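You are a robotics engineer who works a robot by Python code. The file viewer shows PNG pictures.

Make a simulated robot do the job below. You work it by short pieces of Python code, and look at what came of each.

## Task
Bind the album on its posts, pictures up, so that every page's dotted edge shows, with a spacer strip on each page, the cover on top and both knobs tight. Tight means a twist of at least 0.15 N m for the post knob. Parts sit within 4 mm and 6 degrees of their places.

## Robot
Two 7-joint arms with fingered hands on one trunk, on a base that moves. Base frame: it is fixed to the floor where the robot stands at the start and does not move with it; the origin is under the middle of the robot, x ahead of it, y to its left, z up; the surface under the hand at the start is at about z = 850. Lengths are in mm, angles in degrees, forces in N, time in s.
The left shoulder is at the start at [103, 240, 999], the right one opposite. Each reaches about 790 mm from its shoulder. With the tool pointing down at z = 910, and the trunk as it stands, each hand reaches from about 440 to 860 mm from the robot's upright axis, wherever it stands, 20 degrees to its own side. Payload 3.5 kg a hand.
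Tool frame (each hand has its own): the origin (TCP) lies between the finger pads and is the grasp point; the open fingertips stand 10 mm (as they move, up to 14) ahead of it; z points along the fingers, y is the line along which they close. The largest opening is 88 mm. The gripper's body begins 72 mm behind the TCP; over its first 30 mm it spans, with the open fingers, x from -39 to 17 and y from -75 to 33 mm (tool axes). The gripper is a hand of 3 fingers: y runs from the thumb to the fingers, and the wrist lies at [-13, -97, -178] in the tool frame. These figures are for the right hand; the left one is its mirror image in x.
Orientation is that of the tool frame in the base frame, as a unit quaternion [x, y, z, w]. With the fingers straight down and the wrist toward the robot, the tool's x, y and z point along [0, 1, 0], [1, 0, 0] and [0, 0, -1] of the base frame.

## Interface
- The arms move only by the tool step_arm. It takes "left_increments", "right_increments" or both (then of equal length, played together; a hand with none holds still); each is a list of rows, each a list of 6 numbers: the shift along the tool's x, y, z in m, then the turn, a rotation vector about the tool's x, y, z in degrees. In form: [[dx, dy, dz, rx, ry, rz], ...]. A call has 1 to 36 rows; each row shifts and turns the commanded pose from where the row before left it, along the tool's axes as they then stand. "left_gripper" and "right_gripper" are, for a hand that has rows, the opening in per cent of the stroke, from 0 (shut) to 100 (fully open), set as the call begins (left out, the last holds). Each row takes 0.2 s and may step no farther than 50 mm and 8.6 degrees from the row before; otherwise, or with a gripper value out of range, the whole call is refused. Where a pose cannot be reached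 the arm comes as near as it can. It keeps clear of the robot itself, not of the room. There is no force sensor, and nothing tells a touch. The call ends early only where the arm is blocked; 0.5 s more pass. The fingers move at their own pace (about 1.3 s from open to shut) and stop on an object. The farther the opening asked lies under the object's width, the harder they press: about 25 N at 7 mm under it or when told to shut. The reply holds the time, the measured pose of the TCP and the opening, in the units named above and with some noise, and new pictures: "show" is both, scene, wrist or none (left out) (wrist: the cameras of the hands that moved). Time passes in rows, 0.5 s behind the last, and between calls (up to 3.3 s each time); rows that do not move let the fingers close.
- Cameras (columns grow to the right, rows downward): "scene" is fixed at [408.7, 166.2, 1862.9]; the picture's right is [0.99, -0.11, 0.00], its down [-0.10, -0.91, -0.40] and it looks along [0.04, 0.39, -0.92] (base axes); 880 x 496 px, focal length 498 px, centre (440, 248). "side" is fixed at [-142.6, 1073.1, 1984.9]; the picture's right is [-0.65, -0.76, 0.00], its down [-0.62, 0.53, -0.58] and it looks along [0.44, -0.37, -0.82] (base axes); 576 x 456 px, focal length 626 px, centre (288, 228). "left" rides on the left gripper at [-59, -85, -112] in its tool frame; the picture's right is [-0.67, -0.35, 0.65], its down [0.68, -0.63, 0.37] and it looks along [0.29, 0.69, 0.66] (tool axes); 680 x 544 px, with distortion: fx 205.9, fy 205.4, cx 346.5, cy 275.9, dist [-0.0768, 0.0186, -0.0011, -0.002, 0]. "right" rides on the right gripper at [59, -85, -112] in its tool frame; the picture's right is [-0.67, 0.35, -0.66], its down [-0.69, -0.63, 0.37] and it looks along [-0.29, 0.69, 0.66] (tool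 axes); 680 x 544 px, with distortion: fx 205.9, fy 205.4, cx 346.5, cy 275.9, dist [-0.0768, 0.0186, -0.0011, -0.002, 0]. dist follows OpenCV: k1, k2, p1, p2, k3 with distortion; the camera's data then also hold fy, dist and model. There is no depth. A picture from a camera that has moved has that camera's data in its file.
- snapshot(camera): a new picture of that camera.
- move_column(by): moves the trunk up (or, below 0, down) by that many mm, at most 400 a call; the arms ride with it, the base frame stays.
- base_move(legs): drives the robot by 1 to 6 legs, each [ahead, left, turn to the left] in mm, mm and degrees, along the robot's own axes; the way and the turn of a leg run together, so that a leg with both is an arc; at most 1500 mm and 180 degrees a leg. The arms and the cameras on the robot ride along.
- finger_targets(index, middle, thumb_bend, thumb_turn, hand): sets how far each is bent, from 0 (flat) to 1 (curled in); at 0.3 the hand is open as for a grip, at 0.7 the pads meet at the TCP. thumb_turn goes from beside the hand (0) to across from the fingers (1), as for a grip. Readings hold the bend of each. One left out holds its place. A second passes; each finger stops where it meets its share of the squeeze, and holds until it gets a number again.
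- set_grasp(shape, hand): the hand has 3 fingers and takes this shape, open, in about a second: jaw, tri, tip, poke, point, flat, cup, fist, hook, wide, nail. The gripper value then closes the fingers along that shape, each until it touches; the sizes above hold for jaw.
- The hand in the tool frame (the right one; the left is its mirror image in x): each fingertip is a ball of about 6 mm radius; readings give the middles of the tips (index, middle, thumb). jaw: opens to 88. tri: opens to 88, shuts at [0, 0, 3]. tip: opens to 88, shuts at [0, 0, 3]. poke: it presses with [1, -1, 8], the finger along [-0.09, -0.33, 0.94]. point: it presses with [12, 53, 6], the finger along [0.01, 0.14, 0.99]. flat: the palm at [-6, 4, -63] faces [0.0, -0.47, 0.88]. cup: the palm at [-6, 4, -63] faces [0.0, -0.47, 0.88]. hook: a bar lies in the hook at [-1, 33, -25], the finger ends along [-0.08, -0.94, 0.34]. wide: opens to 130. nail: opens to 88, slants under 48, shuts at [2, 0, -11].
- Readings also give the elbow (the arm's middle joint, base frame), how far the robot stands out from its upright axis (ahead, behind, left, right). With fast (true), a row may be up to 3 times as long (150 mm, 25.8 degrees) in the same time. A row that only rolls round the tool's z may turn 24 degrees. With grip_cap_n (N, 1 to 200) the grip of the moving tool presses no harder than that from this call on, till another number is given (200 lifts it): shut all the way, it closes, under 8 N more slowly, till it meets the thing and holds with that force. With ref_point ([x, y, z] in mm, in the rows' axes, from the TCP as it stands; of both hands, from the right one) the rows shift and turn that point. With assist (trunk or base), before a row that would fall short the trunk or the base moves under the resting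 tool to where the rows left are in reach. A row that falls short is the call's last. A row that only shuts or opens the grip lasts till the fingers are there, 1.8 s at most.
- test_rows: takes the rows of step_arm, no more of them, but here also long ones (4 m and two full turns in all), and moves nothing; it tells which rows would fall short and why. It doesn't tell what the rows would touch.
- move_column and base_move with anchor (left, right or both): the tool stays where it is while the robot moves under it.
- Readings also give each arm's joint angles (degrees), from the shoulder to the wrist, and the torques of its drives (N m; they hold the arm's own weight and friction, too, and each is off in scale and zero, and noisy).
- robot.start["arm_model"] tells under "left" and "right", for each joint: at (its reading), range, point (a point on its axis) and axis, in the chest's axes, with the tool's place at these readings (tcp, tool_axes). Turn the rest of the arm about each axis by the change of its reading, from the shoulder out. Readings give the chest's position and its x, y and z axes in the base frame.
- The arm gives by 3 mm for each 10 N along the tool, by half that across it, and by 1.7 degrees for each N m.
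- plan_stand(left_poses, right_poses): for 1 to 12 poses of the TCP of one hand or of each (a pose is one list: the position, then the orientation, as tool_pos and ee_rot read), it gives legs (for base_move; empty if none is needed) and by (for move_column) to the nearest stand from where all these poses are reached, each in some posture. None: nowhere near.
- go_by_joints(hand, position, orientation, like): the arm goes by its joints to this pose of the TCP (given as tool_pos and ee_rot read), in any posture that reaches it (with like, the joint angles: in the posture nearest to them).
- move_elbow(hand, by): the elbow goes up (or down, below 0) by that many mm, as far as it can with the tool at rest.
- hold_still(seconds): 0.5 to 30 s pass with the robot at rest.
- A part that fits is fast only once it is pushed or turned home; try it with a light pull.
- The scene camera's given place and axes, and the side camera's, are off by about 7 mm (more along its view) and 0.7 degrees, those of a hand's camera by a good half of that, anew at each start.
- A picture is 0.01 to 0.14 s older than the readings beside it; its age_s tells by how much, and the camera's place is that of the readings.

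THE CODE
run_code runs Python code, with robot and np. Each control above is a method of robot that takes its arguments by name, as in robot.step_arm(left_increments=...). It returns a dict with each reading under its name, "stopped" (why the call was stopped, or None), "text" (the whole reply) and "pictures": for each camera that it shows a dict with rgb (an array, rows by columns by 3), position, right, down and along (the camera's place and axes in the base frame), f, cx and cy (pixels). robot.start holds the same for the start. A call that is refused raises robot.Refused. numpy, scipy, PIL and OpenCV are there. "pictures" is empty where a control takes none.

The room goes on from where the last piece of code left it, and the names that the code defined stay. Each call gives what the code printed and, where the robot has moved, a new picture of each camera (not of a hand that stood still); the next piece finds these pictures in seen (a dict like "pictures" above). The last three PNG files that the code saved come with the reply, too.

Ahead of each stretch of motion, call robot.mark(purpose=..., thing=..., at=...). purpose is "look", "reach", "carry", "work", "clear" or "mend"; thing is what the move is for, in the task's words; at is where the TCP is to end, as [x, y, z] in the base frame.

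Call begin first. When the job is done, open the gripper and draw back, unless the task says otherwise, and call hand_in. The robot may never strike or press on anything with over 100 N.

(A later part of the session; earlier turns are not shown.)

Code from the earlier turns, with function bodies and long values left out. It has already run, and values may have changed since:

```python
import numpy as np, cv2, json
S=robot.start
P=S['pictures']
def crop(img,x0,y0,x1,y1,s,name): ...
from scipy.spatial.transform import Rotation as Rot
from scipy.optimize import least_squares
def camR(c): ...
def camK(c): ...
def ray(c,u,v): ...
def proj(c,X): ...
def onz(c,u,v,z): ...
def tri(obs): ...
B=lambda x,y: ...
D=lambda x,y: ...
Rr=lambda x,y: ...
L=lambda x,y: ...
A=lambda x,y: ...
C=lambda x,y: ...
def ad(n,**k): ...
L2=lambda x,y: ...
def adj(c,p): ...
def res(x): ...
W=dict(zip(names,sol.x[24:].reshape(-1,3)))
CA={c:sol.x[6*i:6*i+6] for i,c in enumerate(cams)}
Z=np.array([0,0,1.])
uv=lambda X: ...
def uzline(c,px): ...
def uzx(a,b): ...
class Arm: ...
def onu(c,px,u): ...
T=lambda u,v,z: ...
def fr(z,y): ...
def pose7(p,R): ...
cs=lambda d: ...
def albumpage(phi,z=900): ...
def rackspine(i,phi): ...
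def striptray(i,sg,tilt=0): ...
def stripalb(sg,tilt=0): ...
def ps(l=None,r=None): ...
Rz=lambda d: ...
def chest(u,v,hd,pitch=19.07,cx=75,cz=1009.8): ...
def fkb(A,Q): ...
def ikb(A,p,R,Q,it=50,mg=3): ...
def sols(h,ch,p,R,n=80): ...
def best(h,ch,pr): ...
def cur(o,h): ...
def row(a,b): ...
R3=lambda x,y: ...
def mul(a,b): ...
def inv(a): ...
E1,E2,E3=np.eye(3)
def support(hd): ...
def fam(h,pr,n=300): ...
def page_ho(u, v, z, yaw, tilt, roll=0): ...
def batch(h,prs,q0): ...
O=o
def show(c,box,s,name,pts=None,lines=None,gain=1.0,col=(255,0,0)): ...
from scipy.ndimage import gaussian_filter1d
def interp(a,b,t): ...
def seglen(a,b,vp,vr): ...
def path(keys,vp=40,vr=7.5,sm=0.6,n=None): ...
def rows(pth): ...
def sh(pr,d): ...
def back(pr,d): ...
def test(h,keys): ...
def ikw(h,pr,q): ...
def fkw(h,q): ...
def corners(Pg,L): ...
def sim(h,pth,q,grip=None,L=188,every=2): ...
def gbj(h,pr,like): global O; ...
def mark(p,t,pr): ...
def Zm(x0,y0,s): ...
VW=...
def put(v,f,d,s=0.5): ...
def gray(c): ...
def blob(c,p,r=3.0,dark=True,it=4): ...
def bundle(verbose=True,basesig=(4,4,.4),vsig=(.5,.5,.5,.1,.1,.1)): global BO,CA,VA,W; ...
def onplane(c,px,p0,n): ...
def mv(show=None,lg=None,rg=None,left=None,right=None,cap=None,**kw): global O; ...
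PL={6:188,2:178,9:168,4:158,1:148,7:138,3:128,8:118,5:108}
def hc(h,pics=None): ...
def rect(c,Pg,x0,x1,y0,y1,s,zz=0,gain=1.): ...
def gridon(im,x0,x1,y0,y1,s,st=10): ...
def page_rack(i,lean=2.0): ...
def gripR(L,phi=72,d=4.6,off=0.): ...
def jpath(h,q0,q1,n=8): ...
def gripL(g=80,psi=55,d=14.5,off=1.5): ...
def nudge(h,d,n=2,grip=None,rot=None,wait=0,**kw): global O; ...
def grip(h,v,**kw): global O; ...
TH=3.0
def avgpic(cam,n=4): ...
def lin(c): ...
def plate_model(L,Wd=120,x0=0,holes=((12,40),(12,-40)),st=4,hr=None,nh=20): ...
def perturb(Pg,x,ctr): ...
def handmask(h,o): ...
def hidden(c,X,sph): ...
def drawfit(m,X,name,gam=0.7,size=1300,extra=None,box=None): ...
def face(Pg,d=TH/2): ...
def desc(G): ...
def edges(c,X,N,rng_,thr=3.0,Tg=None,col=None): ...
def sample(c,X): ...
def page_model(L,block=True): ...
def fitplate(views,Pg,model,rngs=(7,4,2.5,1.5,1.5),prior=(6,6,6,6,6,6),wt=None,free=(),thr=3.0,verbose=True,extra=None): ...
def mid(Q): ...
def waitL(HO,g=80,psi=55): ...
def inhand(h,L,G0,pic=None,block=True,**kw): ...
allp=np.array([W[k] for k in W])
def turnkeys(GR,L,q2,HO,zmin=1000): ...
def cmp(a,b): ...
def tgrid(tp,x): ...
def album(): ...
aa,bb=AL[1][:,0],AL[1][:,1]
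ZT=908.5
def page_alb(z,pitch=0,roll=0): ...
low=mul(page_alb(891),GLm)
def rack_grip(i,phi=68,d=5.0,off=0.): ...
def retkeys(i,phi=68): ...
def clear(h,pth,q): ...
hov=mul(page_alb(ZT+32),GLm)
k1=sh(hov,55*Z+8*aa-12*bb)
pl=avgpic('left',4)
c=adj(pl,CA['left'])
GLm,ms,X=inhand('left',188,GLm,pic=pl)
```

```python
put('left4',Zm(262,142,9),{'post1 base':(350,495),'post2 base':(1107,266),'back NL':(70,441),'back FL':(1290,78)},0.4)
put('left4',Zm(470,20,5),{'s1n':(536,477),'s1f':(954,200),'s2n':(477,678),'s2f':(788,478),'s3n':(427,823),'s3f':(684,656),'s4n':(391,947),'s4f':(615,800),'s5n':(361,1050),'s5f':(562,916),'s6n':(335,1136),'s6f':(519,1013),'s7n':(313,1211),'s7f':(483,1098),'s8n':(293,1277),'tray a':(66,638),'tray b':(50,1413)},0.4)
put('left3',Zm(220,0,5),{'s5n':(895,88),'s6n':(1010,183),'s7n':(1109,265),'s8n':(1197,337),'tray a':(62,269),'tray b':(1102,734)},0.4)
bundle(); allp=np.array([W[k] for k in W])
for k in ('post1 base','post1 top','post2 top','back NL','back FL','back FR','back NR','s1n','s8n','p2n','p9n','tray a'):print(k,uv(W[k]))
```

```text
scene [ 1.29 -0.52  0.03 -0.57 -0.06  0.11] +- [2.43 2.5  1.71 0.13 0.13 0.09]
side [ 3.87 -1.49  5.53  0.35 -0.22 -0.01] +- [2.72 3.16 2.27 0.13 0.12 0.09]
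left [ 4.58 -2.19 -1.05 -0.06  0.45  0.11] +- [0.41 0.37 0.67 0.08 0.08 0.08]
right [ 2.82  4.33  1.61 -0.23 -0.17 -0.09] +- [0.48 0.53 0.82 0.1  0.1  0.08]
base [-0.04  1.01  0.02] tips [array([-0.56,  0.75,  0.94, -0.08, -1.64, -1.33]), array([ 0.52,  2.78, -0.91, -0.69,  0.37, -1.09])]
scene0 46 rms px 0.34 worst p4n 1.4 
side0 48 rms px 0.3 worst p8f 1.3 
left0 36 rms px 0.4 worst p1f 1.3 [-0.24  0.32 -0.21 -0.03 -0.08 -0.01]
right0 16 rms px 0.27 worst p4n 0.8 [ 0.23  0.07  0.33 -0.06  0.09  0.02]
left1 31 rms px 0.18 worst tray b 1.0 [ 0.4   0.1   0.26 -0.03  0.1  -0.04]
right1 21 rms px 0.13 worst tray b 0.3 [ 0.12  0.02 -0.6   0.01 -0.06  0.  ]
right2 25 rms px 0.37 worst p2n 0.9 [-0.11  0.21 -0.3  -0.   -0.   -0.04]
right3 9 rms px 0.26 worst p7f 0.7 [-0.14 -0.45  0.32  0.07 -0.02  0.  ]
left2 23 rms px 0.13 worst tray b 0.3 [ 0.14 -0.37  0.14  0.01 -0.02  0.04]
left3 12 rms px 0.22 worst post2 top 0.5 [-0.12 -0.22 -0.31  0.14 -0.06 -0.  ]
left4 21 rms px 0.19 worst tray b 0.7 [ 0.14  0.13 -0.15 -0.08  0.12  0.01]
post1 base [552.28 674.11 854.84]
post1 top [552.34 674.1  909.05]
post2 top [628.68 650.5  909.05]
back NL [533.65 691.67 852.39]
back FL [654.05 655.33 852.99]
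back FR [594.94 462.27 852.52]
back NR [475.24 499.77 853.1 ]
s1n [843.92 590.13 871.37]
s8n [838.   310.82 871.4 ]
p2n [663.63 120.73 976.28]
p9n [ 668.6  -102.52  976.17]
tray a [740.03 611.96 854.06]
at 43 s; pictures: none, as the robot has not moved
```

```python
def gedges(c,X,N,Tg,rng_,thr=3.0,sign=0):
    """strongest gradient near the predicted edge; sign=+1: brighter outward"""
    p=proj(c,X); t=proj(c,X+0.3*Tg)-p; t/=np.linalg.norm(t,axis=1)[:,None]; n=np.c_[-t[:,1],t[:,0]]
    n*=np.sign(((proj(c,X+0.3*N)-p)*n).sum(1))[:,None]
    s=np.arange(-rng_-2,rng_+2.01,0.125); I=lin(c)@np.array([.3,.59,.11],np.float32); Q=p[:,None]+s[None,:,None]*n[:,None]
    pr=sum(cv2.remap(I,(Q[...,0]+k*t[:,None,0]).astype(np.float32),(Q[...,1]+k*t[:,None,1]).astype(np.float32),cv2.INTER_CUBIC) for k in (-.5,0,.5))/3
    gr=gaussian_filter1d(pr,2.5,axis=1,order=1,mode='nearest')*8; sign=np.broadcast_to(sign,(len(p),))[:,None]; gr=np.where(sign==0,np.abs(gr),gr*sign)
    off=np.full(len(p),np.nan)
    for i,g_ in enumerate(gr):
        k=np.where((g_[1:-1]>g_[:-2])&(g_[1:-1]>=g_[2:])&(np.abs(s[1:-1])<=rng_)&(g_[1:-1]>thr))[0]+1
        if len(k)==0:continue
        k=k[np.argmax(g_[k])]; off[i]=s[k]+0.125*(g_[k-1]-g_[k+1])/(2*(g_[k-1]-2*g_[k]+g_[k+1]))
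    ok=np.isfinite(off)&(p[:,0]>4)&(p[:,0]<I.shape[1]-5)&(p[:,1]>4)&(p[:,1]<I.shape[0]-5)
    return p+np.nan_to_num(off)[:,None]*n,n,ok
AL=album()
AP=dict(x=AL[0][0],y=AL[0][1],yaw=np.degrees(np.arctan2(AL[1][1,0],AL[1][0,0])),sa=12.,fe=190.,wn=62.5,wf=62.5,zt=854.5,zb=850.5,r=2.5)
def albframe(ap): return np.array([ap['x'],ap['y'],0]),Rz(ap['yaw'])
def albpts(ap,cpos,zlo=None,zhi=899):
    F=albframe(ap); cp=F[1].T@(cpos-F[0]); M=[];N=[];Tg=[];tag=[]
    def edge(a,b,nv,tg,n):
        nv=np.array(nv,float); z=ap['zb'] if (cp-np.r_[a,0])@nv>0 else ap['zt']
        for t in np.linspace(0,1,n): M.append(np.r_[np.array(a)+(np.array(b)-np.array(a))*t,z]);N.append(nv);Tg.append(np.cross(E3,nv));tag.append(tg)
    edge((-ap['sa'],-56),(-ap['sa'],56),(-1,0,0),0,38); edge((-6,-ap['wn']),(183,-ap['wn']),(0,-1,0),1,64); edge((-6,ap['wf']),(183,ap['wf']),(0,1,0),2,64); edge((ap['fe'],-56),(ap['fe'],56),(1,0,0),3,20)
    for j,b in enumerate((-40,40)):
        d=np.array([0,b,0.])-cp;d[2]=0;d/=np.linalg.norm(d);l=np.cross(E3,d)
        for sg in(1,-1):
            for z in np.arange(zlo or 868,zhi,2.): M.append(np.array([0,b,z])+sg*ap['r']*l);N.append(sg*l);Tg.append(E3);tag.append(4+2*j+(sg<0))
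    return F[0]+np.array(M)@F[1].T,np.array(N)@F[1].T,np.array(Tg)@F[1].T,np.array(tag)
def occl(c,X,plates,mg=2.5):
    o=np.array(c['position']);h=np.zeros(len(X),bool)
    for Pg,x0,x1,w in plates:
        for dz in (0,-3.):
            a=Pg[1].T@(o-Pg[0]);b=(X-Pg[0])@Pg[1]; t=(dz-a[2])/(b[:,2]-a[2]); q=a+(b-a)*t[:,None]
            h|=(t>0)&(t<1)&(q[:,0]>x0-mg)&(q[:,0]<x1+mg)&(np.abs(q[:,1])<w+mg)
    return h
def fingermask(h,o):
    tp=cur(o,h); sx=1 if h=='right' else -1; y0=o[h+'_fingertips'][0][1]
    ch_=[((-2*sx,y0,3),14),((-2*sx,22+y0*.4,-28),19),((0,23,-68),22),((0,-10,-100),26)]; out=[]
    for (a,ra),(b,rb) in zip(ch_[:-1],ch_[1:]):
        for t in np.linspace(0,1,6): out.append((tp[0]+tp[1]@(np.array(a)+(np.array(b)-np.array(a))*t),ra+(rb-ra)*t))
    return out
def campose_o(pic,h):
    """tool pose belonging to a picture (nominal mount)"""
    m=mul(inv(cur(S,h)),(P[h]['position'],camR(P[h]))); return mul((np.array(pic['position']),camR(pic)),inv(m))
def fakeo(pic,h,ft): tp=campose_o(pic,h); return {h+'_tool_pos':tp[0],h+'_ee_rot':Rot.from_matrix(tp[1]).as_quat(),h+'_fingertips':ft}
def fitalbum(views,ap,keys,vs=(.4,.4,.4,.1,.1,.1),rngs=(2.5,1.5,1.2),verbose=True,zlo=None,zhi=899,skip=()):
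    x=np.zeros(len(keys)+6*len(views))
    def un(x):
        a=dict(ap)
        for k,v in zip(keys,x): a[k]=ap[k]+v
        return a,[adj(v[0],x[len(keys)+6*i:][:6]) for i,v in enumerate(views)]
    for r_ in rngs:
        a,cs_=un(x); ms=[]
        for c,(c0,sph,pl_) in zip(cs_,views):
            X,N,Tg,tag=albpts(a,c0['position'],zlo,zhi); e,n,ok=gedges(c,X,N,Tg,r_,3,np.where(tag<4,1,0))
            ok&=~hidden(c,X,sph)&~occl(c,X,pl_)&~np.isin(tag,skip)
            F=albframe(a); ps_=[(F[0]+b*F[1][:,1]+z*Z,5) for b in(-40,40) for z in np.arange(856,911,3)]
            ok&=~(hidden(c,X,ps_)&(tag<4)); ms.append((c,e,n,ok,tag))
        def rs(x):
            a,cs_=un(x); return np.concatenate([(((proj(c,albpts(a,v[0]['position'],zlo,zhi)[0])-m[1])*m[2]).sum(1)/np.where(m[4]<4,.4,.5))[m[3]] for c,m,v in zip(cs_,ms,views)]+[x[:len(keys)]/3,(x[len(keys):].reshape(-1,6)/vs).ravel()])
        x=least_squares(rs,x,loss='cauchy',f_scale=1.5).x
    a,cs_=un(x); outs=[]
    for i,(c,m,v) in enumerate(zip(cs_,ms,views)):
        X=albpts(a,v[0]['position'],zlo,zhi)[0]; r=((proj(c,X)-m[1])*m[2]).sum(1); ok,tag=m[3],m[4]; outs.append(((c,m[1],m[2],ok),X))
        if verbose: print('  alb',' '.join(f'{t}:{(ok&(tag==t)).sum()}/{np.median(r[ok&(tag==t)]):+.2f}' for t in np.unique(tag) if (ok&(tag==t)).any()),'cam',x[len(keys)+6*i:][:6])
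    return a,cs_,outs
vw=[]
for v,ft,held in (('left1',S['left_fingertips'],0),('left3',O['left_fingertips'],1),('left4',O['left_fingertips'],1)):
    fo=fakeo(VW[v][1],'left',ft); vw.append((VA[v],handmask('left',fo)+fingermask('left',fo),[(face(mul(cur(fo,'left'),inv(GLm))),0,188,60)] if held else []))
AP2,cs_,outs=fitalbum(vw,AP,['x','y','yaw','sa','fe','wn','wf','zt','zb','r'],vs=(.25,.25,.25,.06,.06,.06))
print({k:round(float(v),2) for k,v in AP.items()});print({k:round(float(v),2) for k,v in AP2.items()})
drawfit(*outs[2],'a.png',box=(262,142,432,232),size=1500); drawfit(*outs[1],'b.png',box=(140,120,350,270))
```

```text
alb 0:29/+0.00 1:64/-0.02 2:64/-0.00 3:20/-0.00 4:16/+0.08 5:16/+0.03 6:16/+0.34 7:16/+0.28 cam [ 0.12  0.02 -0.1  -0.04  0.02 -0.05]
  alb 0:22/-0.02 2:62/-0.01 6:16/+0.15 7:16/+0.10 cam [ 0.06  0.01  0.05 -0.02  0.01  0.01]
  alb 0:38/+0.00 1:9/+0.08 2:5/+0.01 4:16/-0.21 5:13/-0.39 6:16/-0.07 7:6/-0.24 cam [ 0.1  -0.16 -0.12  0.02  0.    0.02]
{'x': 255.29, 'y': 849.81, 'yaw': -82.18, 'sa': 12.0, 'fe': 190.0, 'wn': 62.5, 'wf': 62.5, 'zt': 854.5, 'zb': 850.5, 'r': 2.5}
{'x': 255.01, 'y': 849.79, 'yaw': -81.99, 'sa': 11.79, 'fe': 189.91, 'wn': 63.04, 'wf': 62.9, 'zt': 854.05, 'zb': 850.41, 'r': 2.28}
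at 43 s; pictures: a.png, b.png
```

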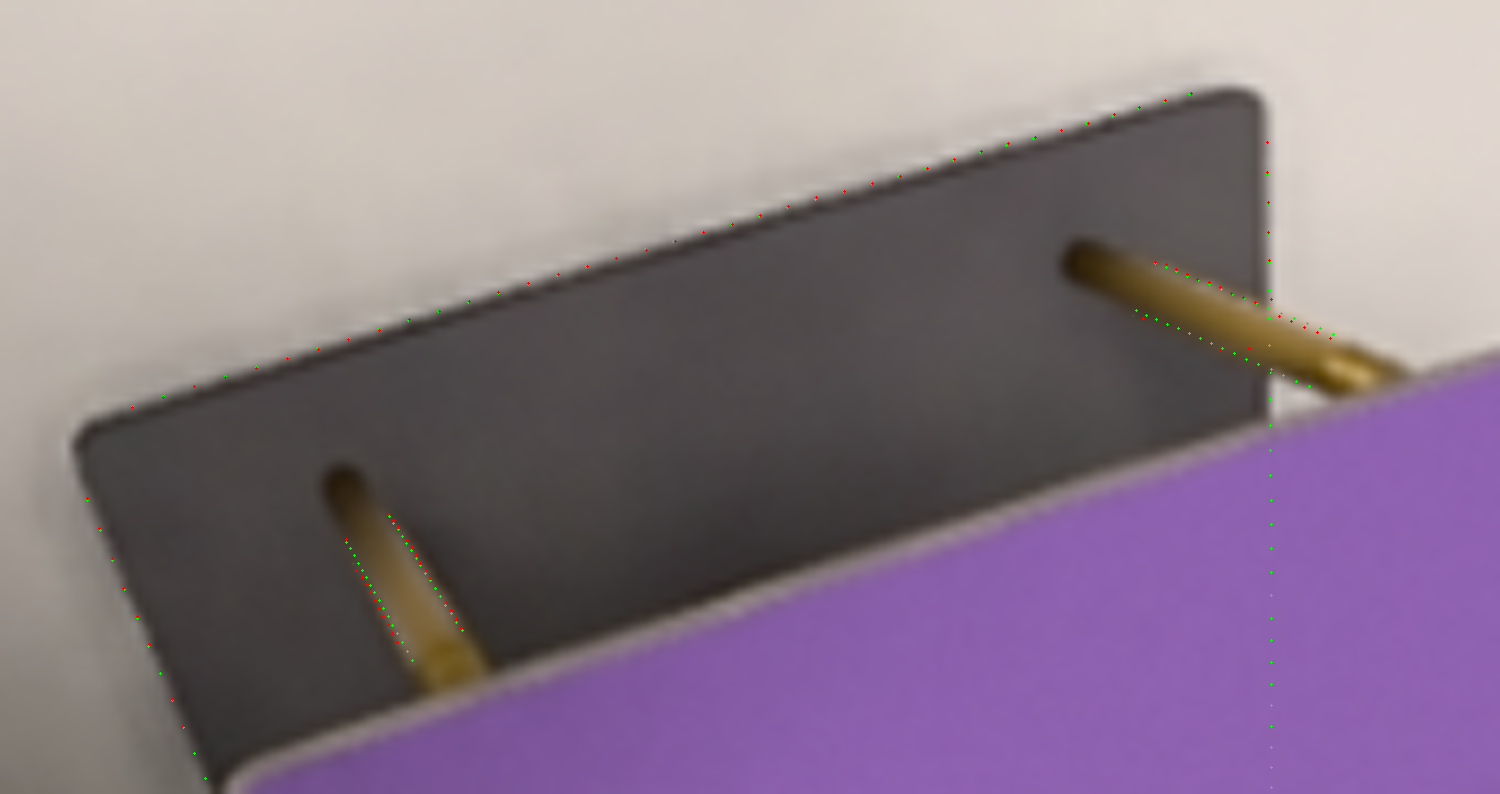

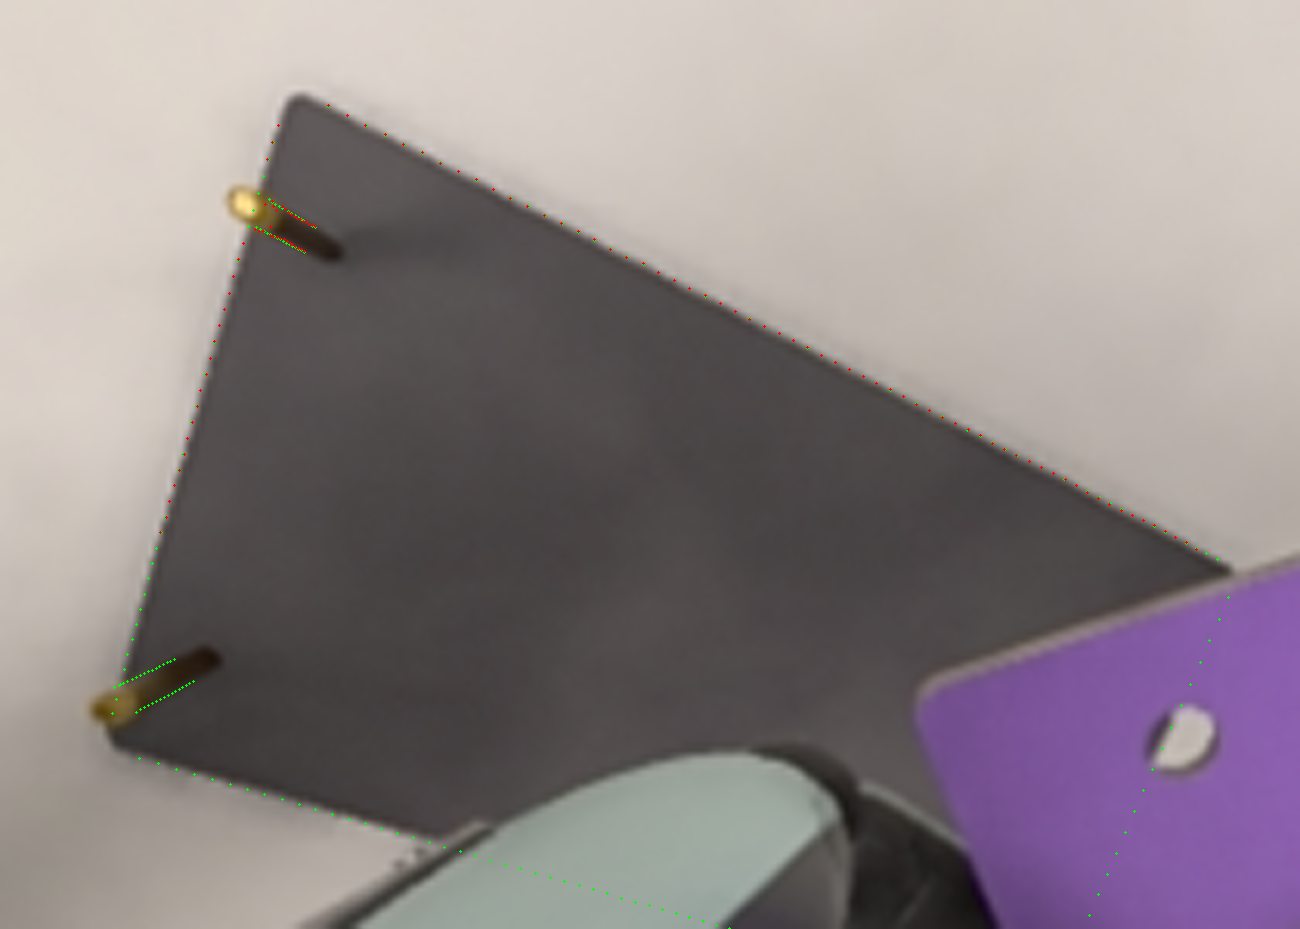

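```python
AP=dict(AP2); AP['r']=2.4
def setAL():
    global AL,aa,bb
    AL=albframe(AP); aa,bb=AL[1][:,0],AL[1][:,1]
setAL(); ZT=909.5
def holes_alb(Q,hx=12,th=TH):
    """hole centres (underside) in the album's frame, minus the post's place"""
    H=np.array([Q[0]+Q[1]@np.array([hx,y,-th]) for y in(-40,40)]); h=(H-AL[0])@AL[1]-np.array([[0,-40,0],[0,40,0]])
    R=AL[1].T@Q[1]; return h,np.degrees(np.arcsin(R[2,0])),-np.degrees(np.arcsin(R[2,1]))
def measure(L,G,block=True,pic=None,zlo=None,zhi=899,draw=True,skip=(),**kw):
    global LAST
    pic=pic or avgpic('left',4); c=adj(pic,CA['left']); tp=cur(O,'left'); hm=handmask('left',O)
    Q0=face(mul(tp,inv(G))); Q,ms,X=fitplate([(c,hm)],Q0,page_model(L,block),verbose=False,**kw)
    _,cs_,outs=fitalbum([(c,hm+fingermask('left',O),[(Q,0,L,60)])],AP,[],zlo=zlo,zhi=zhi,skip=skip); c2=cs_[0]
    D=mul((c2['position'],camR(c2)),inv((c['position'],camR(c))))
    Q2,ms,X=fitplate([(c2,hm)],mul(D,Q),page_model(L,block),rngs=(1.5,1.5),**{k:v for k,v in kw.items() if k!='rngs'})
    Gn=mul(inv(mid(Q2)),mul(D,tp)); h,pi,ro=holes_alb(Q2)
    print(' near',h[0],' far',h[1],f'pitch {pi:.1f} roll {ro:.1f} | by readings',holes_alb(Q)[0][:,:2].ravel()); print(' ',desc(Gn))
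    if draw:
        drawfit(ms[0],X,'a.png',extra=np.array([AL[0]+b*bb+z*Z for b in(-40,40) for z in np.arange(ZT,855,-6)]))
    LAST=dict(Q=Q2,c=c2,h=h,G=Gn,tp=mul(D,tp),pic=pic); return Gn
GLm=measure(188,GLm,pic=pl)
_=measure(188,GLm,pic=pl,draw=False,free=([3],[0,1],[2],[6,7],[8],[9],'h'))
_=measure(188,GLm,pic=pl,draw=False,wt={4:3,5:3})
_=measure(188,GLm,pic=pl,draw=False,block=False)
```

```text
alb 0:38/-0.02 1:8/+0.08 2:5/-0.01 4:16/-0.13 5:12/-0.16 6:16/+0.04 7:3/-0.31 cam [ 0.51  0.03 -0.33 -0.05  0.06  0.01]
  fit 0:44/-0.10/0.14 1:24/+0.05/0.19 2:28/-0.04/0.15 3:28/-0.14/0.16 4:20/-0.03/0.16 5:20/-0.00/0.13 6:32/+0.31/0.31 7:20/+0.18/0.18 8:22/-0.00/0.06 9:21/-0.07/0.16 extra [-0.27  0.27]
 near [ -2.57   1.82 938.79]  far [ -2.11   1.8  937.  ] pitch 1.0 roll 1.3 | by readings [-2.6   1.3  -2.13  1.28]
  pos [ 78.  -44.1   0.2] z_tool [ 0.82  0.57 -0.06] y_tool [-0.08  0.02 -1.  ]
  alb 0:38/-0.02 1:9/+0.07 2:5/-0.01 4:16/-0.13 5:13/-0.16 6:16/+0.04 7:3/-0.31 cam [ 0.52  0.02 -0.33 -0.05  0.05  0.01]
  fit 0:45/-0.00/0.06 1:23/+0.01/0.08 2:27/+0.02/0.12 3:27/+0.02/0.17 4:20/-0.20/0.23 5:20/+0.08/0.12 6:32/-0.01/0.07 7:19/-0.01/0.05 8:22/-0.01/0.05 9:22/+0.01/0.07 extra [ 0.02  0.26  2.91  0.19 -0.1  -0.21 -0.46  2.41 -0.03]
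 near [ -2.16   2.01 938.11]  far [ -1.87   1.99 936.73] pitch 0.7 roll 1.0 | by readings [-2.17  1.51 -1.87  1.49]
  pos [ 77.6 -44.4   1.2] z_tool [ 0.82  0.57 -0.06] y_tool [-0.08  0.01 -1.  ]
  alb 0:38/-0.02 1:9/+0.06 2:5/-0.01 4:16/-0.12 5:12/-0.16 6:16/+0.04 7:3/-0.31 cam [ 0.5   0.03 -0.33 -0.05  0.06  0.01]
  fit 0:44/-0.10/0.14 1:24/+0.04/0.19 2:28/-0.07/0.18 3:28/-0.16/0.18 4:20/-0.07/0.18 5:20/+0.03/0.07 6:32/+0.33/0.33 7:20/+0.16/0.16 8:22/-0.01/0.07 9:21/-0.07/0.20 extra [-0.22  0.24]
 near [ -2.54   1.84 938.86]  far [ -2.1    1.82 936.97] pitch 0.9 roll 1.4 | by readings [-2.55  1.35 -2.08  1.33]
  pos [ 78.  -44.1   0.1] z_tool [ 0.82  0.57 -0.06] y_tool [-0.08  0.02 -1.  ]
  alb 0:38/-0.02 1:9/+0.06 2:5/-0.01 4:16/-0.13 5:13/-0.16 6:16/+0.04 7:3/-0.31 cam [ 0.52  0.02 -0.33 -0.05  0.05  0.01]
  fit 0:45/+0.05/0.14 1:24/+0.15/0.20 2:27/+0.05/0.13 3:27/-0.10/0.14 4:20/-0.10/0.23 5:20/+0.06/0.12 extra [-0.11  0.27]
 near [ -2.43   1.83 938.73]  far [ -2.     1.81 937.02] pitch 0.9 roll 1.2 | by readings [-2.49  1.32 -2.05  1.3 ]
  pos [ 77.9 -44.1   0.3] z_tool [ 0.82  0.57 -0.06] y_tool [-0.08  0.02 -1.  ]
at 43 s; pictures: a.png
```

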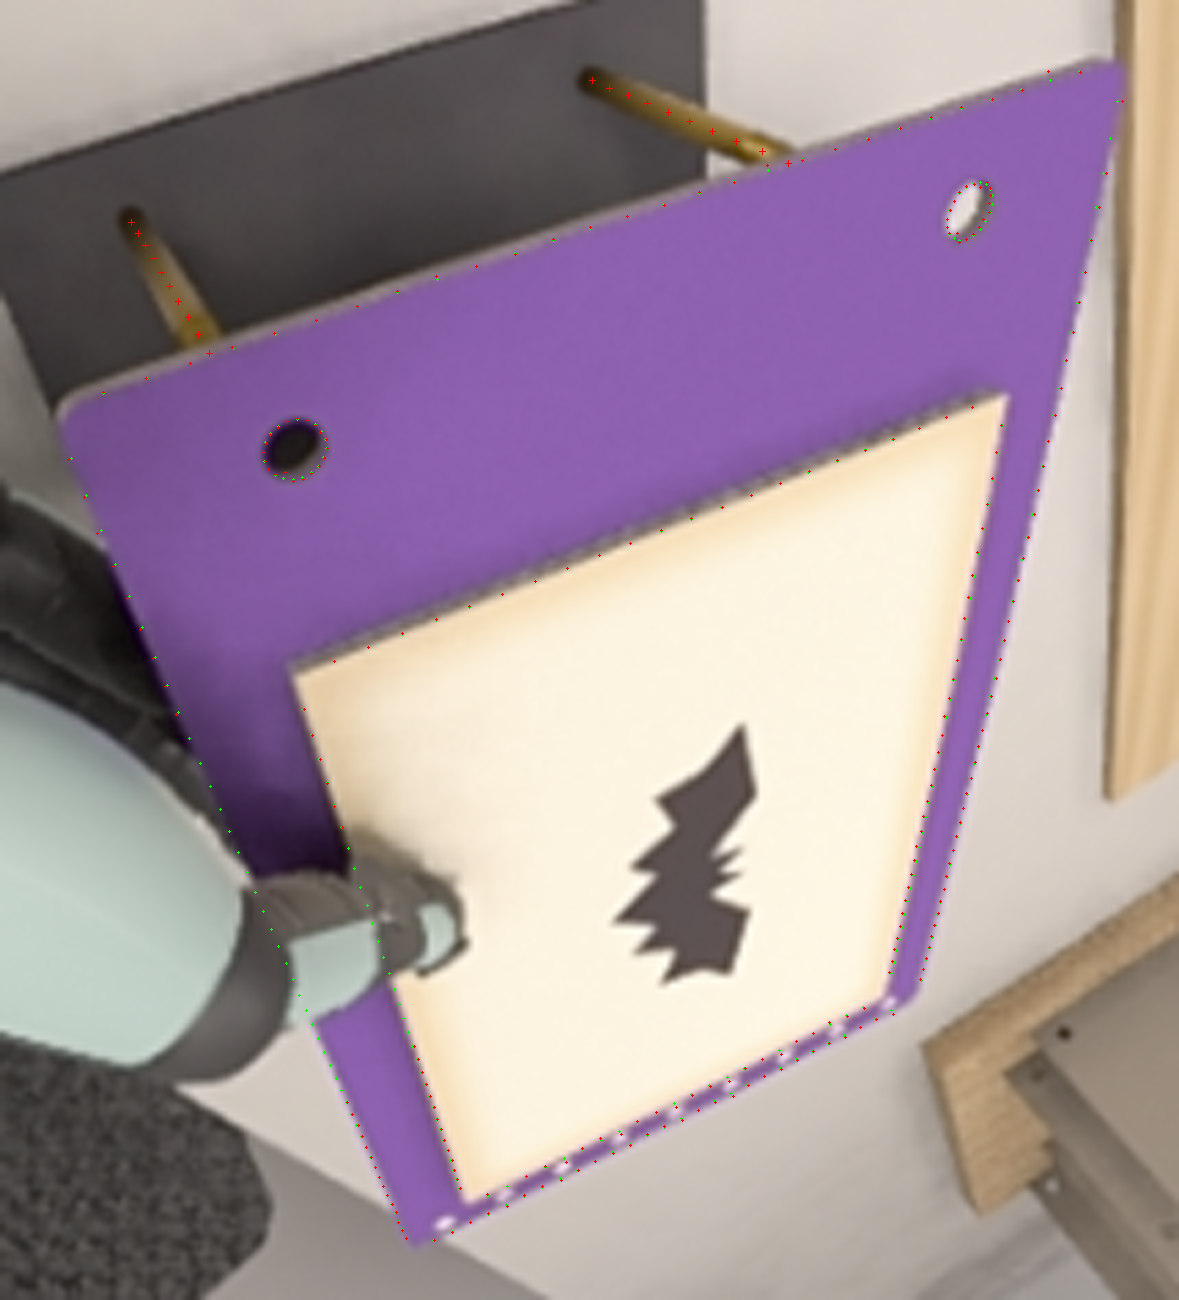

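```python
PL={k:v+2 for k,v in PL.items()}; BK=dict(x0=36.,x1=15.,y=47.3,h=3.05); HR=3.15
def page_alb(z,pitch=0,roll=0,da=0,db=0):
    """underside of the hole line's middle at height z; pitch>0: dotted edge up; roll>0: near edge up"""
    R=AL[1]@Rot.from_euler('yx',[-pitch,-roll],degrees=True).as_matrix()
    return AL[0]+da*aa+db*bb+z*Z-12*R[:,0]+TH/2*R[:,2],R
def goal(Pg,G=None):
    """tool pose, in the readings' terms, that puts the held thing at Pg"""
    D=mul(cur(O,'left'),inv(LAST['tp'])); return mul(D,mul(Pg,G or LAST['G']))
GLm=measure(190,GLm,pic=pl,draw=False)
mv(left=[goal(page_alb(ZT+15)),goal(page_alb(ZT+3.5))],vp=9,vr=3)
GLm=measure(190,GLm)
```

```text
alb 0:38/-0.02 1:9/+0.07 2:5/-0.01 4:16/-0.13 5:13/-0.16 6:16/+0.04 7:4/-0.17 cam [ 0.52  0.02 -0.33 -0.05  0.05  0.01]
  fit 0:46/-0.04/0.07 1:24/-0.09/0.12 2:26/+0.16/0.20 3:27/-0.13/0.13 4:20/-0.20/0.23 5:20/+0.10/0.13 6:33/+0.09/0.10 7:21/+0.08/0.08 8:22/-0.14/0.14 9:22/+0.13/0.19 extra [0.04 0.01]
 near [ -2.13   1.95 938.17]  far [ -1.84   1.94 936.8 ] pitch 0.7 roll 1.0 | by readings [-2.14  1.45 -1.83  1.44]
  pos [ 77.6 -44.3   1.1] z_tool [ 0.82  0.57 -0.06] y_tool [-0.08  0.01 -1.  ]
t=44.8 left rows 5 err [ 0.52 -0.7  -1.24] [-0.01  0.24  0.03] open 0.0 q [-18.2, 37.8, 77.0, 135.1, -104.5, 125.8, -88.0]
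  alb 0:38/-0.02 1:6/+0.06 2:5/-0.06 4:6/+0.03 5:4/-0.12 6:8/+0.06 7:1/-0.21 cam [-0.02 -0.06  0.1  -0.02 -0.04 -0.01]
  fit 0:46/-0.08/0.08 1:24/-0.09/0.10 2:26/+0.10/0.15 3:28/-0.07/0.13 4:20/+0.10/0.14 5:20/-0.09/0.11 6:33/+0.10/0.10 7:20/+0.06/0.06 8:22/-0.13/0.13 9:22/+0.12/0.25 extra [ 0.01 -0.01]
 near [  0.13   0.63 912.33]  far [  0.55   0.63 912.35] pitch -0.0 roll -0.0 | by readings [0.1  0.69 0.49 0.69]
  pos [ 78.  -44.5  -0.1] z_tool [ 0.82  0.57 -0.06] y_tool [-0.08  0.01 -1.  ]
at 45 s; pictures: scene, left, side, a.png
```

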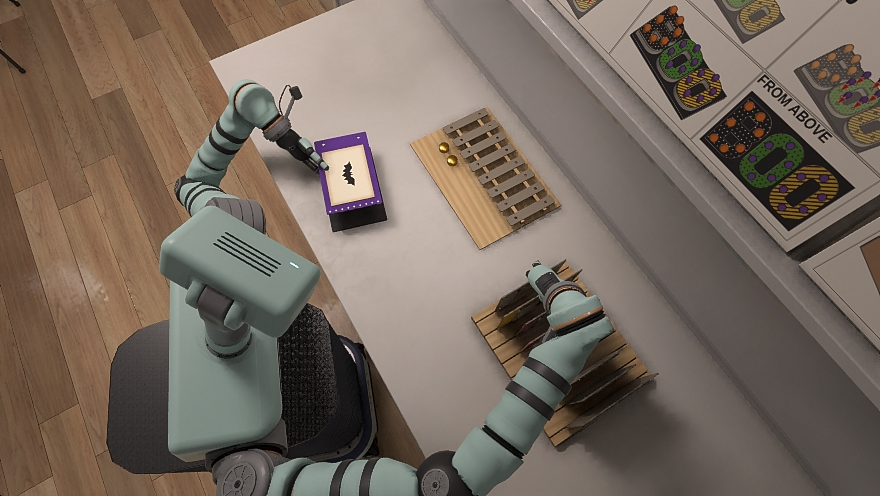

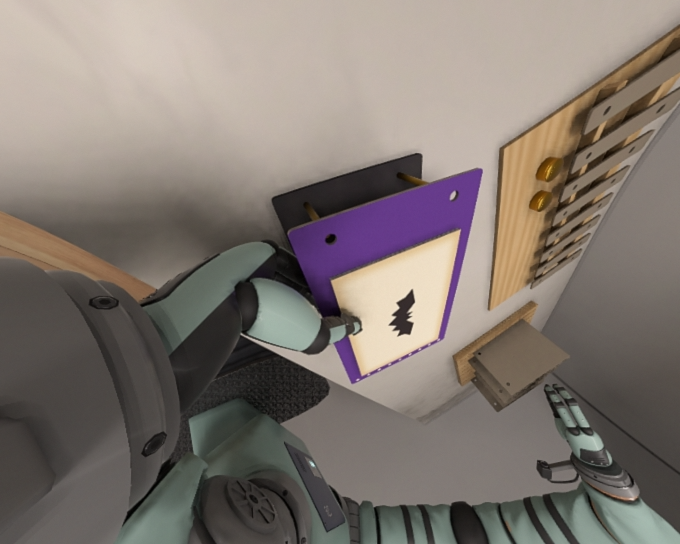

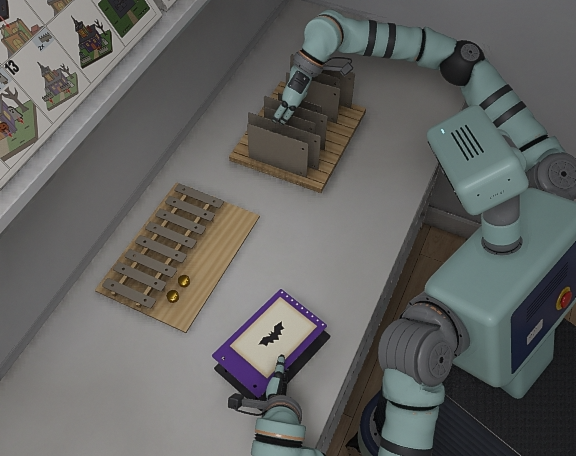

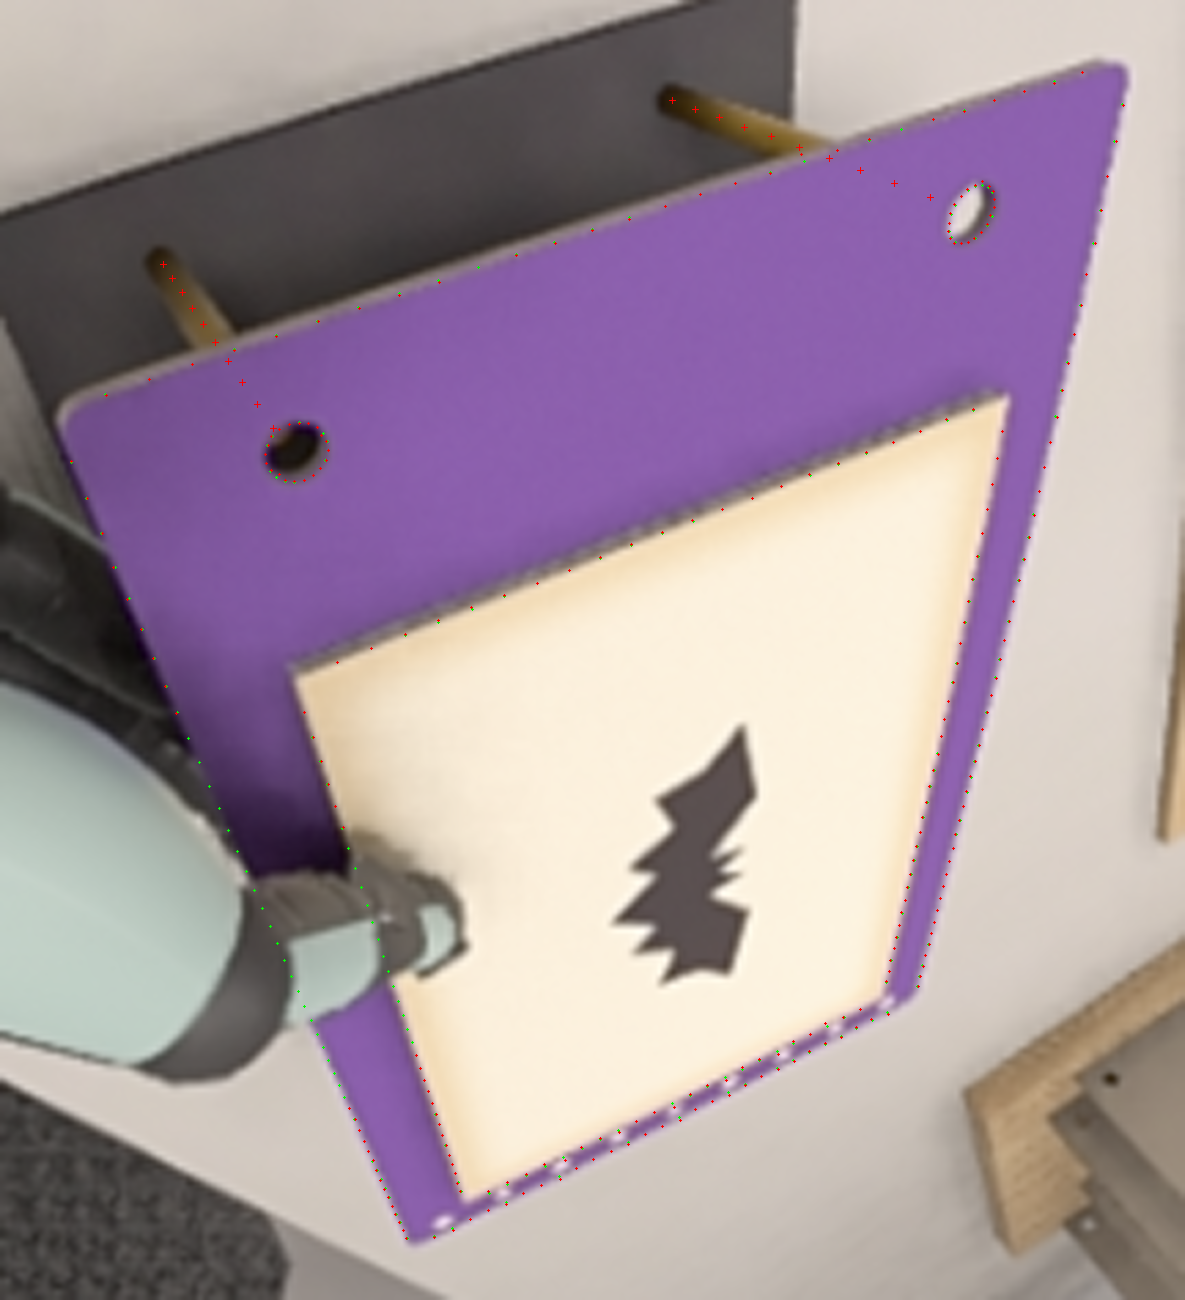

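```python
mv(left=[goal(page_alb(ZT+1.5)),goal(page_alb(ZT-8))],vp=3,vr=2)
GLm=measure(190,GLm,wt={4:0,5:0},draw=False)
show(LAST['c'],(265,140,500,280),6,'a.png',gain=1.2)
```

```text
t=46.2 left rows 5 err [-0.14  0.43  0.98] [-0.05 -0.13 -0.04] open 0.0 q [-19.0, 36.1, 75.5, 135.4, -105.5, 124.7, -89.1]
  alb 0:38/-0.01 1:5/-0.06 2:5/-0.13 4:2/-0.03 6:4/+0.05 cam [ 0.32 -0.6   0.11  0.03  0.03  0.03]
  fit 0:46/-0.05/0.06 1:23/-0.09/0.13 2:26/+0.06/0.11 3:28/-0.12/0.14 6:33/+0.12/0.12 7:19/+0.09/0.09 8:22/-0.10/0.10 9:22/+0.13/0.22 extra [0.17 0.  ]
 near [  0.29  -0.48 901.45]  far [  0.78  -0.48 901.55] pitch -0.1 roll -0.1 | by readings [ 0.64 -1.1   1.14 -1.1 ]
  pos [ 77.  -43.2   0.8] z_tool [ 0.81  0.58 -0.06] y_tool [-0.08  0.01 -1.  ]
at 46 s; pictures: scene, left, side, a.png
```

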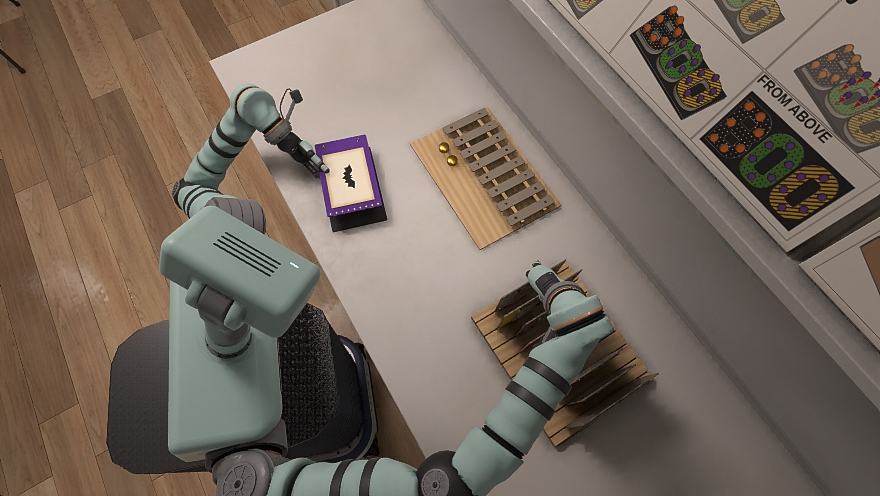

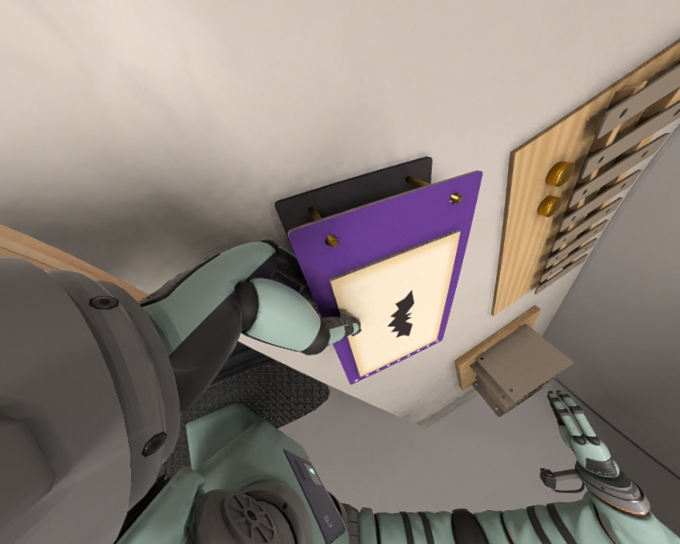

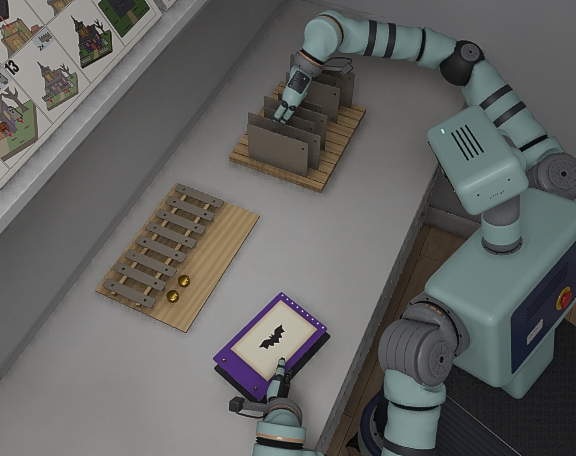

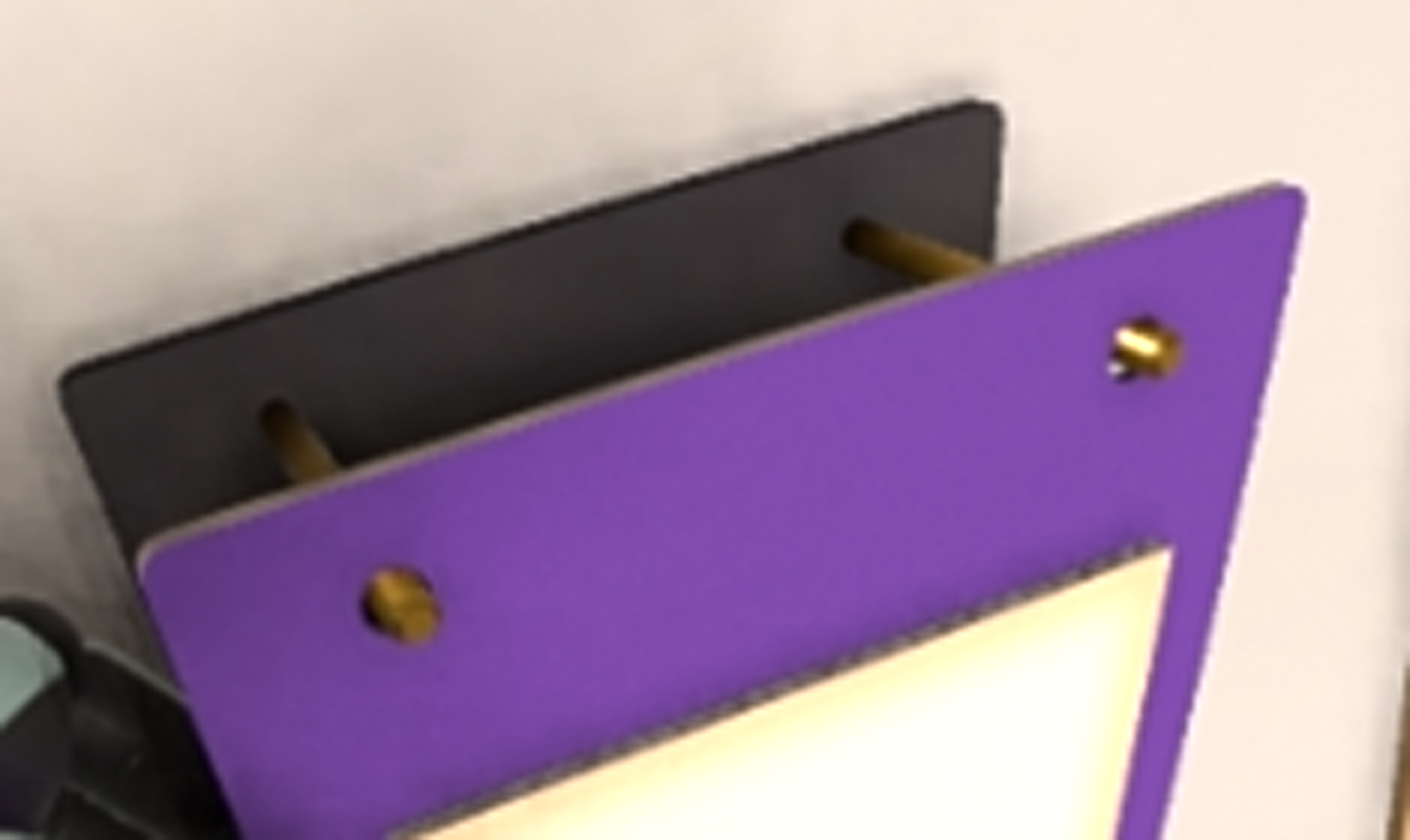

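```python
lowp=goal(page_alb(890)); print(uv(lowp[0]))
mv(left=[lowp],vp=5,vr=2)
out=sh(cur(O,'left'),-40*bb-6*aa+2*Z)
mark('clear','longest page',out)
grip('left',20)
pA=dict(robot.snapshot(camera='left')['pictures']['left'])
mv(left=[out],vp=8)
show(pA,(240,130,520,400),3,'a.png')
```

```text
[529.26 612.72 892.66]
t=47.3 left rows 4 err [-1.59  0.2   0.24] [-0.06 -0.24  0.04] open 0.0 q [-19.5, 34.4, 73.8, 135.8, -106.6, 123.5, -90.0]
t=48.8 None [527.1  612.64 894.3 ] open 17.3 [[-4.8, 15.3, 2.6], [8.8, 13.4, 3.0], [-0.2, -15.9, 3.5]] [0.62, 0.64, 0.62, 1.0]
t=50.6 left rows 7 err [ 1.76 -0.12 -1.9 ] [-0.11 -0.04  0.39] open 17.3 q [-25.6, 29.6, 78.5, 135.8, -104.4, 126.7, -98.2]
at 51 s; pictures: scene, left, side, a.png
```

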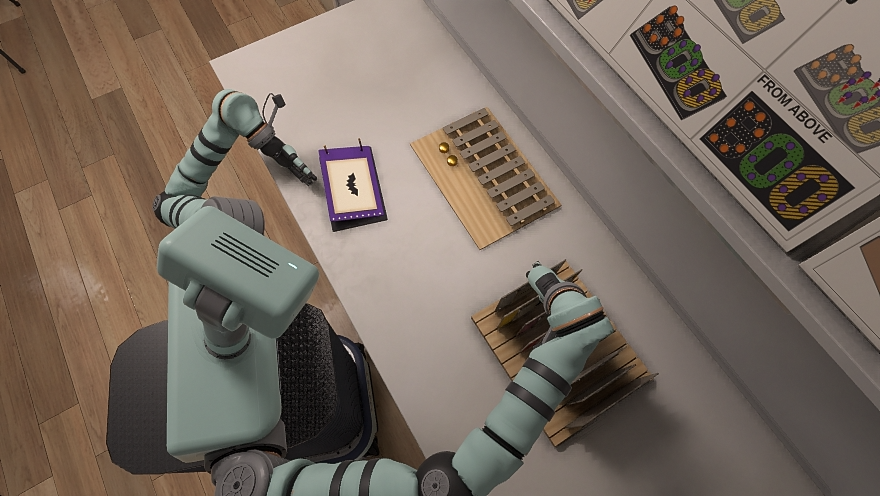

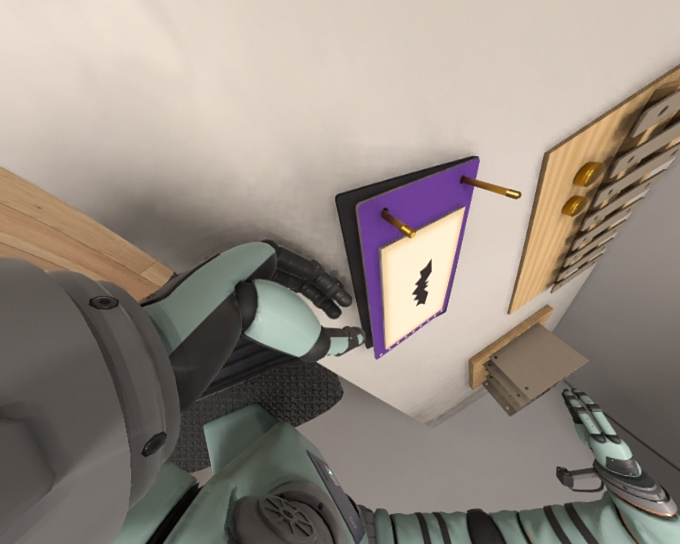

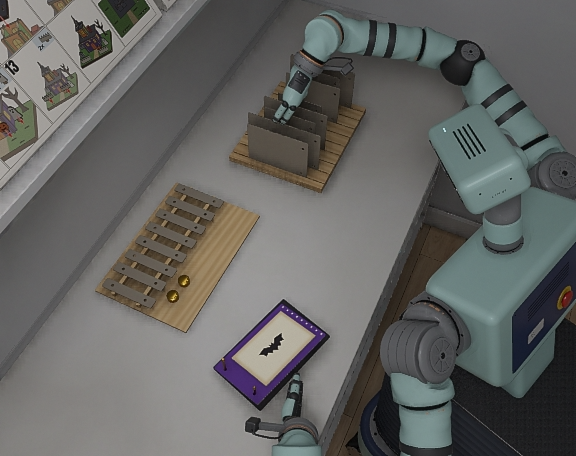

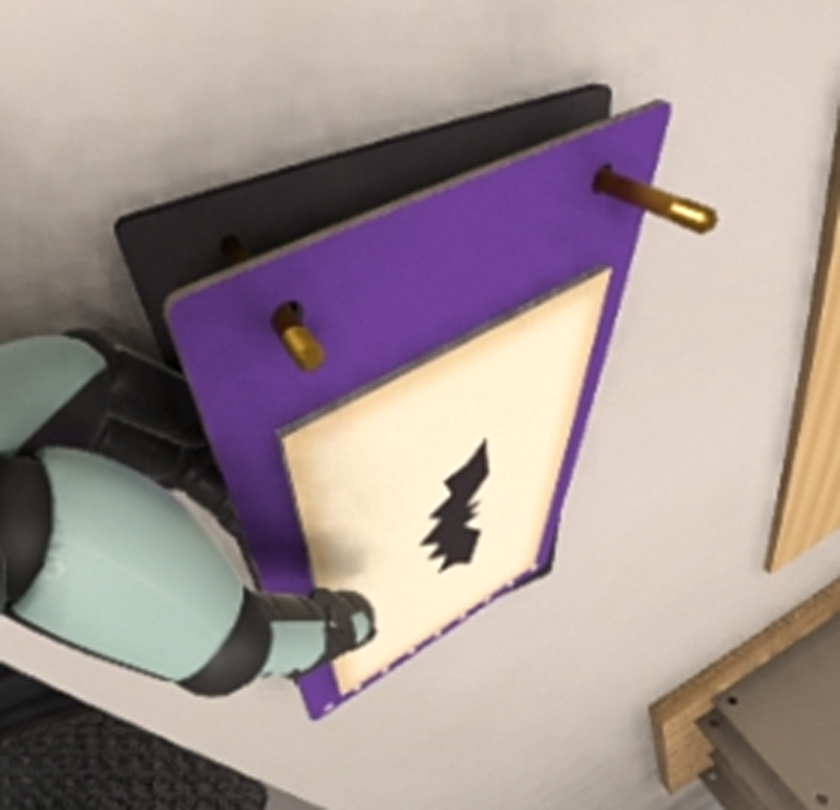

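```python
pl=avgpic('left',4); c=adj(pl,CA['left']); hm=handmask('left',O)+fingermask('left',O)
show(c,(320,140,540,370),6,'b.png',gain=1.3)
for z0,r0 in ((862,8),(858,4)):
    Q,ms,X=fitplate([(c,hm)],face(page_alb(z0,0,r0)),page_model(190),rngs=(10,7,4,2.5,1.5,1.5),wt={4:0,5:0}); print(holes_alb(Q))
drawfit(ms[0],X,'a.png')
print(O['t'])
```

```text
fit 0:45/-0.52/0.52 1:46/-0.15/0.20 2:27/-0.00/0.05 3:28/-0.12/0.22 6:33/+0.02/0.09 7:32/+0.59/0.71 8:21/-0.00/0.10 9:22/+0.27/0.30 extra [-1.2  0. ]
(array([[ -3.45,  -0.58, 876.84],
       [ -2.51,  -1.87, 862.56]]), np.float64(-0.8854717496326946), np.float64(10.286424529120602))
  fit 0:45/-0.60/0.60 1:46/-0.11/0.28 2:27/+0.01/0.05 3:28/-0.12/0.24 6:33/+0.06/0.08 7:32/+0.51/0.68 8:21/-0.00/0.10 9:22/+0.27/0.29 extra [-1.28  0.  ]
(array([[ -3.5 ,  -0.64, 876.81],
       [ -2.61,  -1.92, 862.59]]), np.float64(-0.8660986964482404), np.float64(10.2397325260784))
50.6
at 51 s; pictures: b.png, a.png
```

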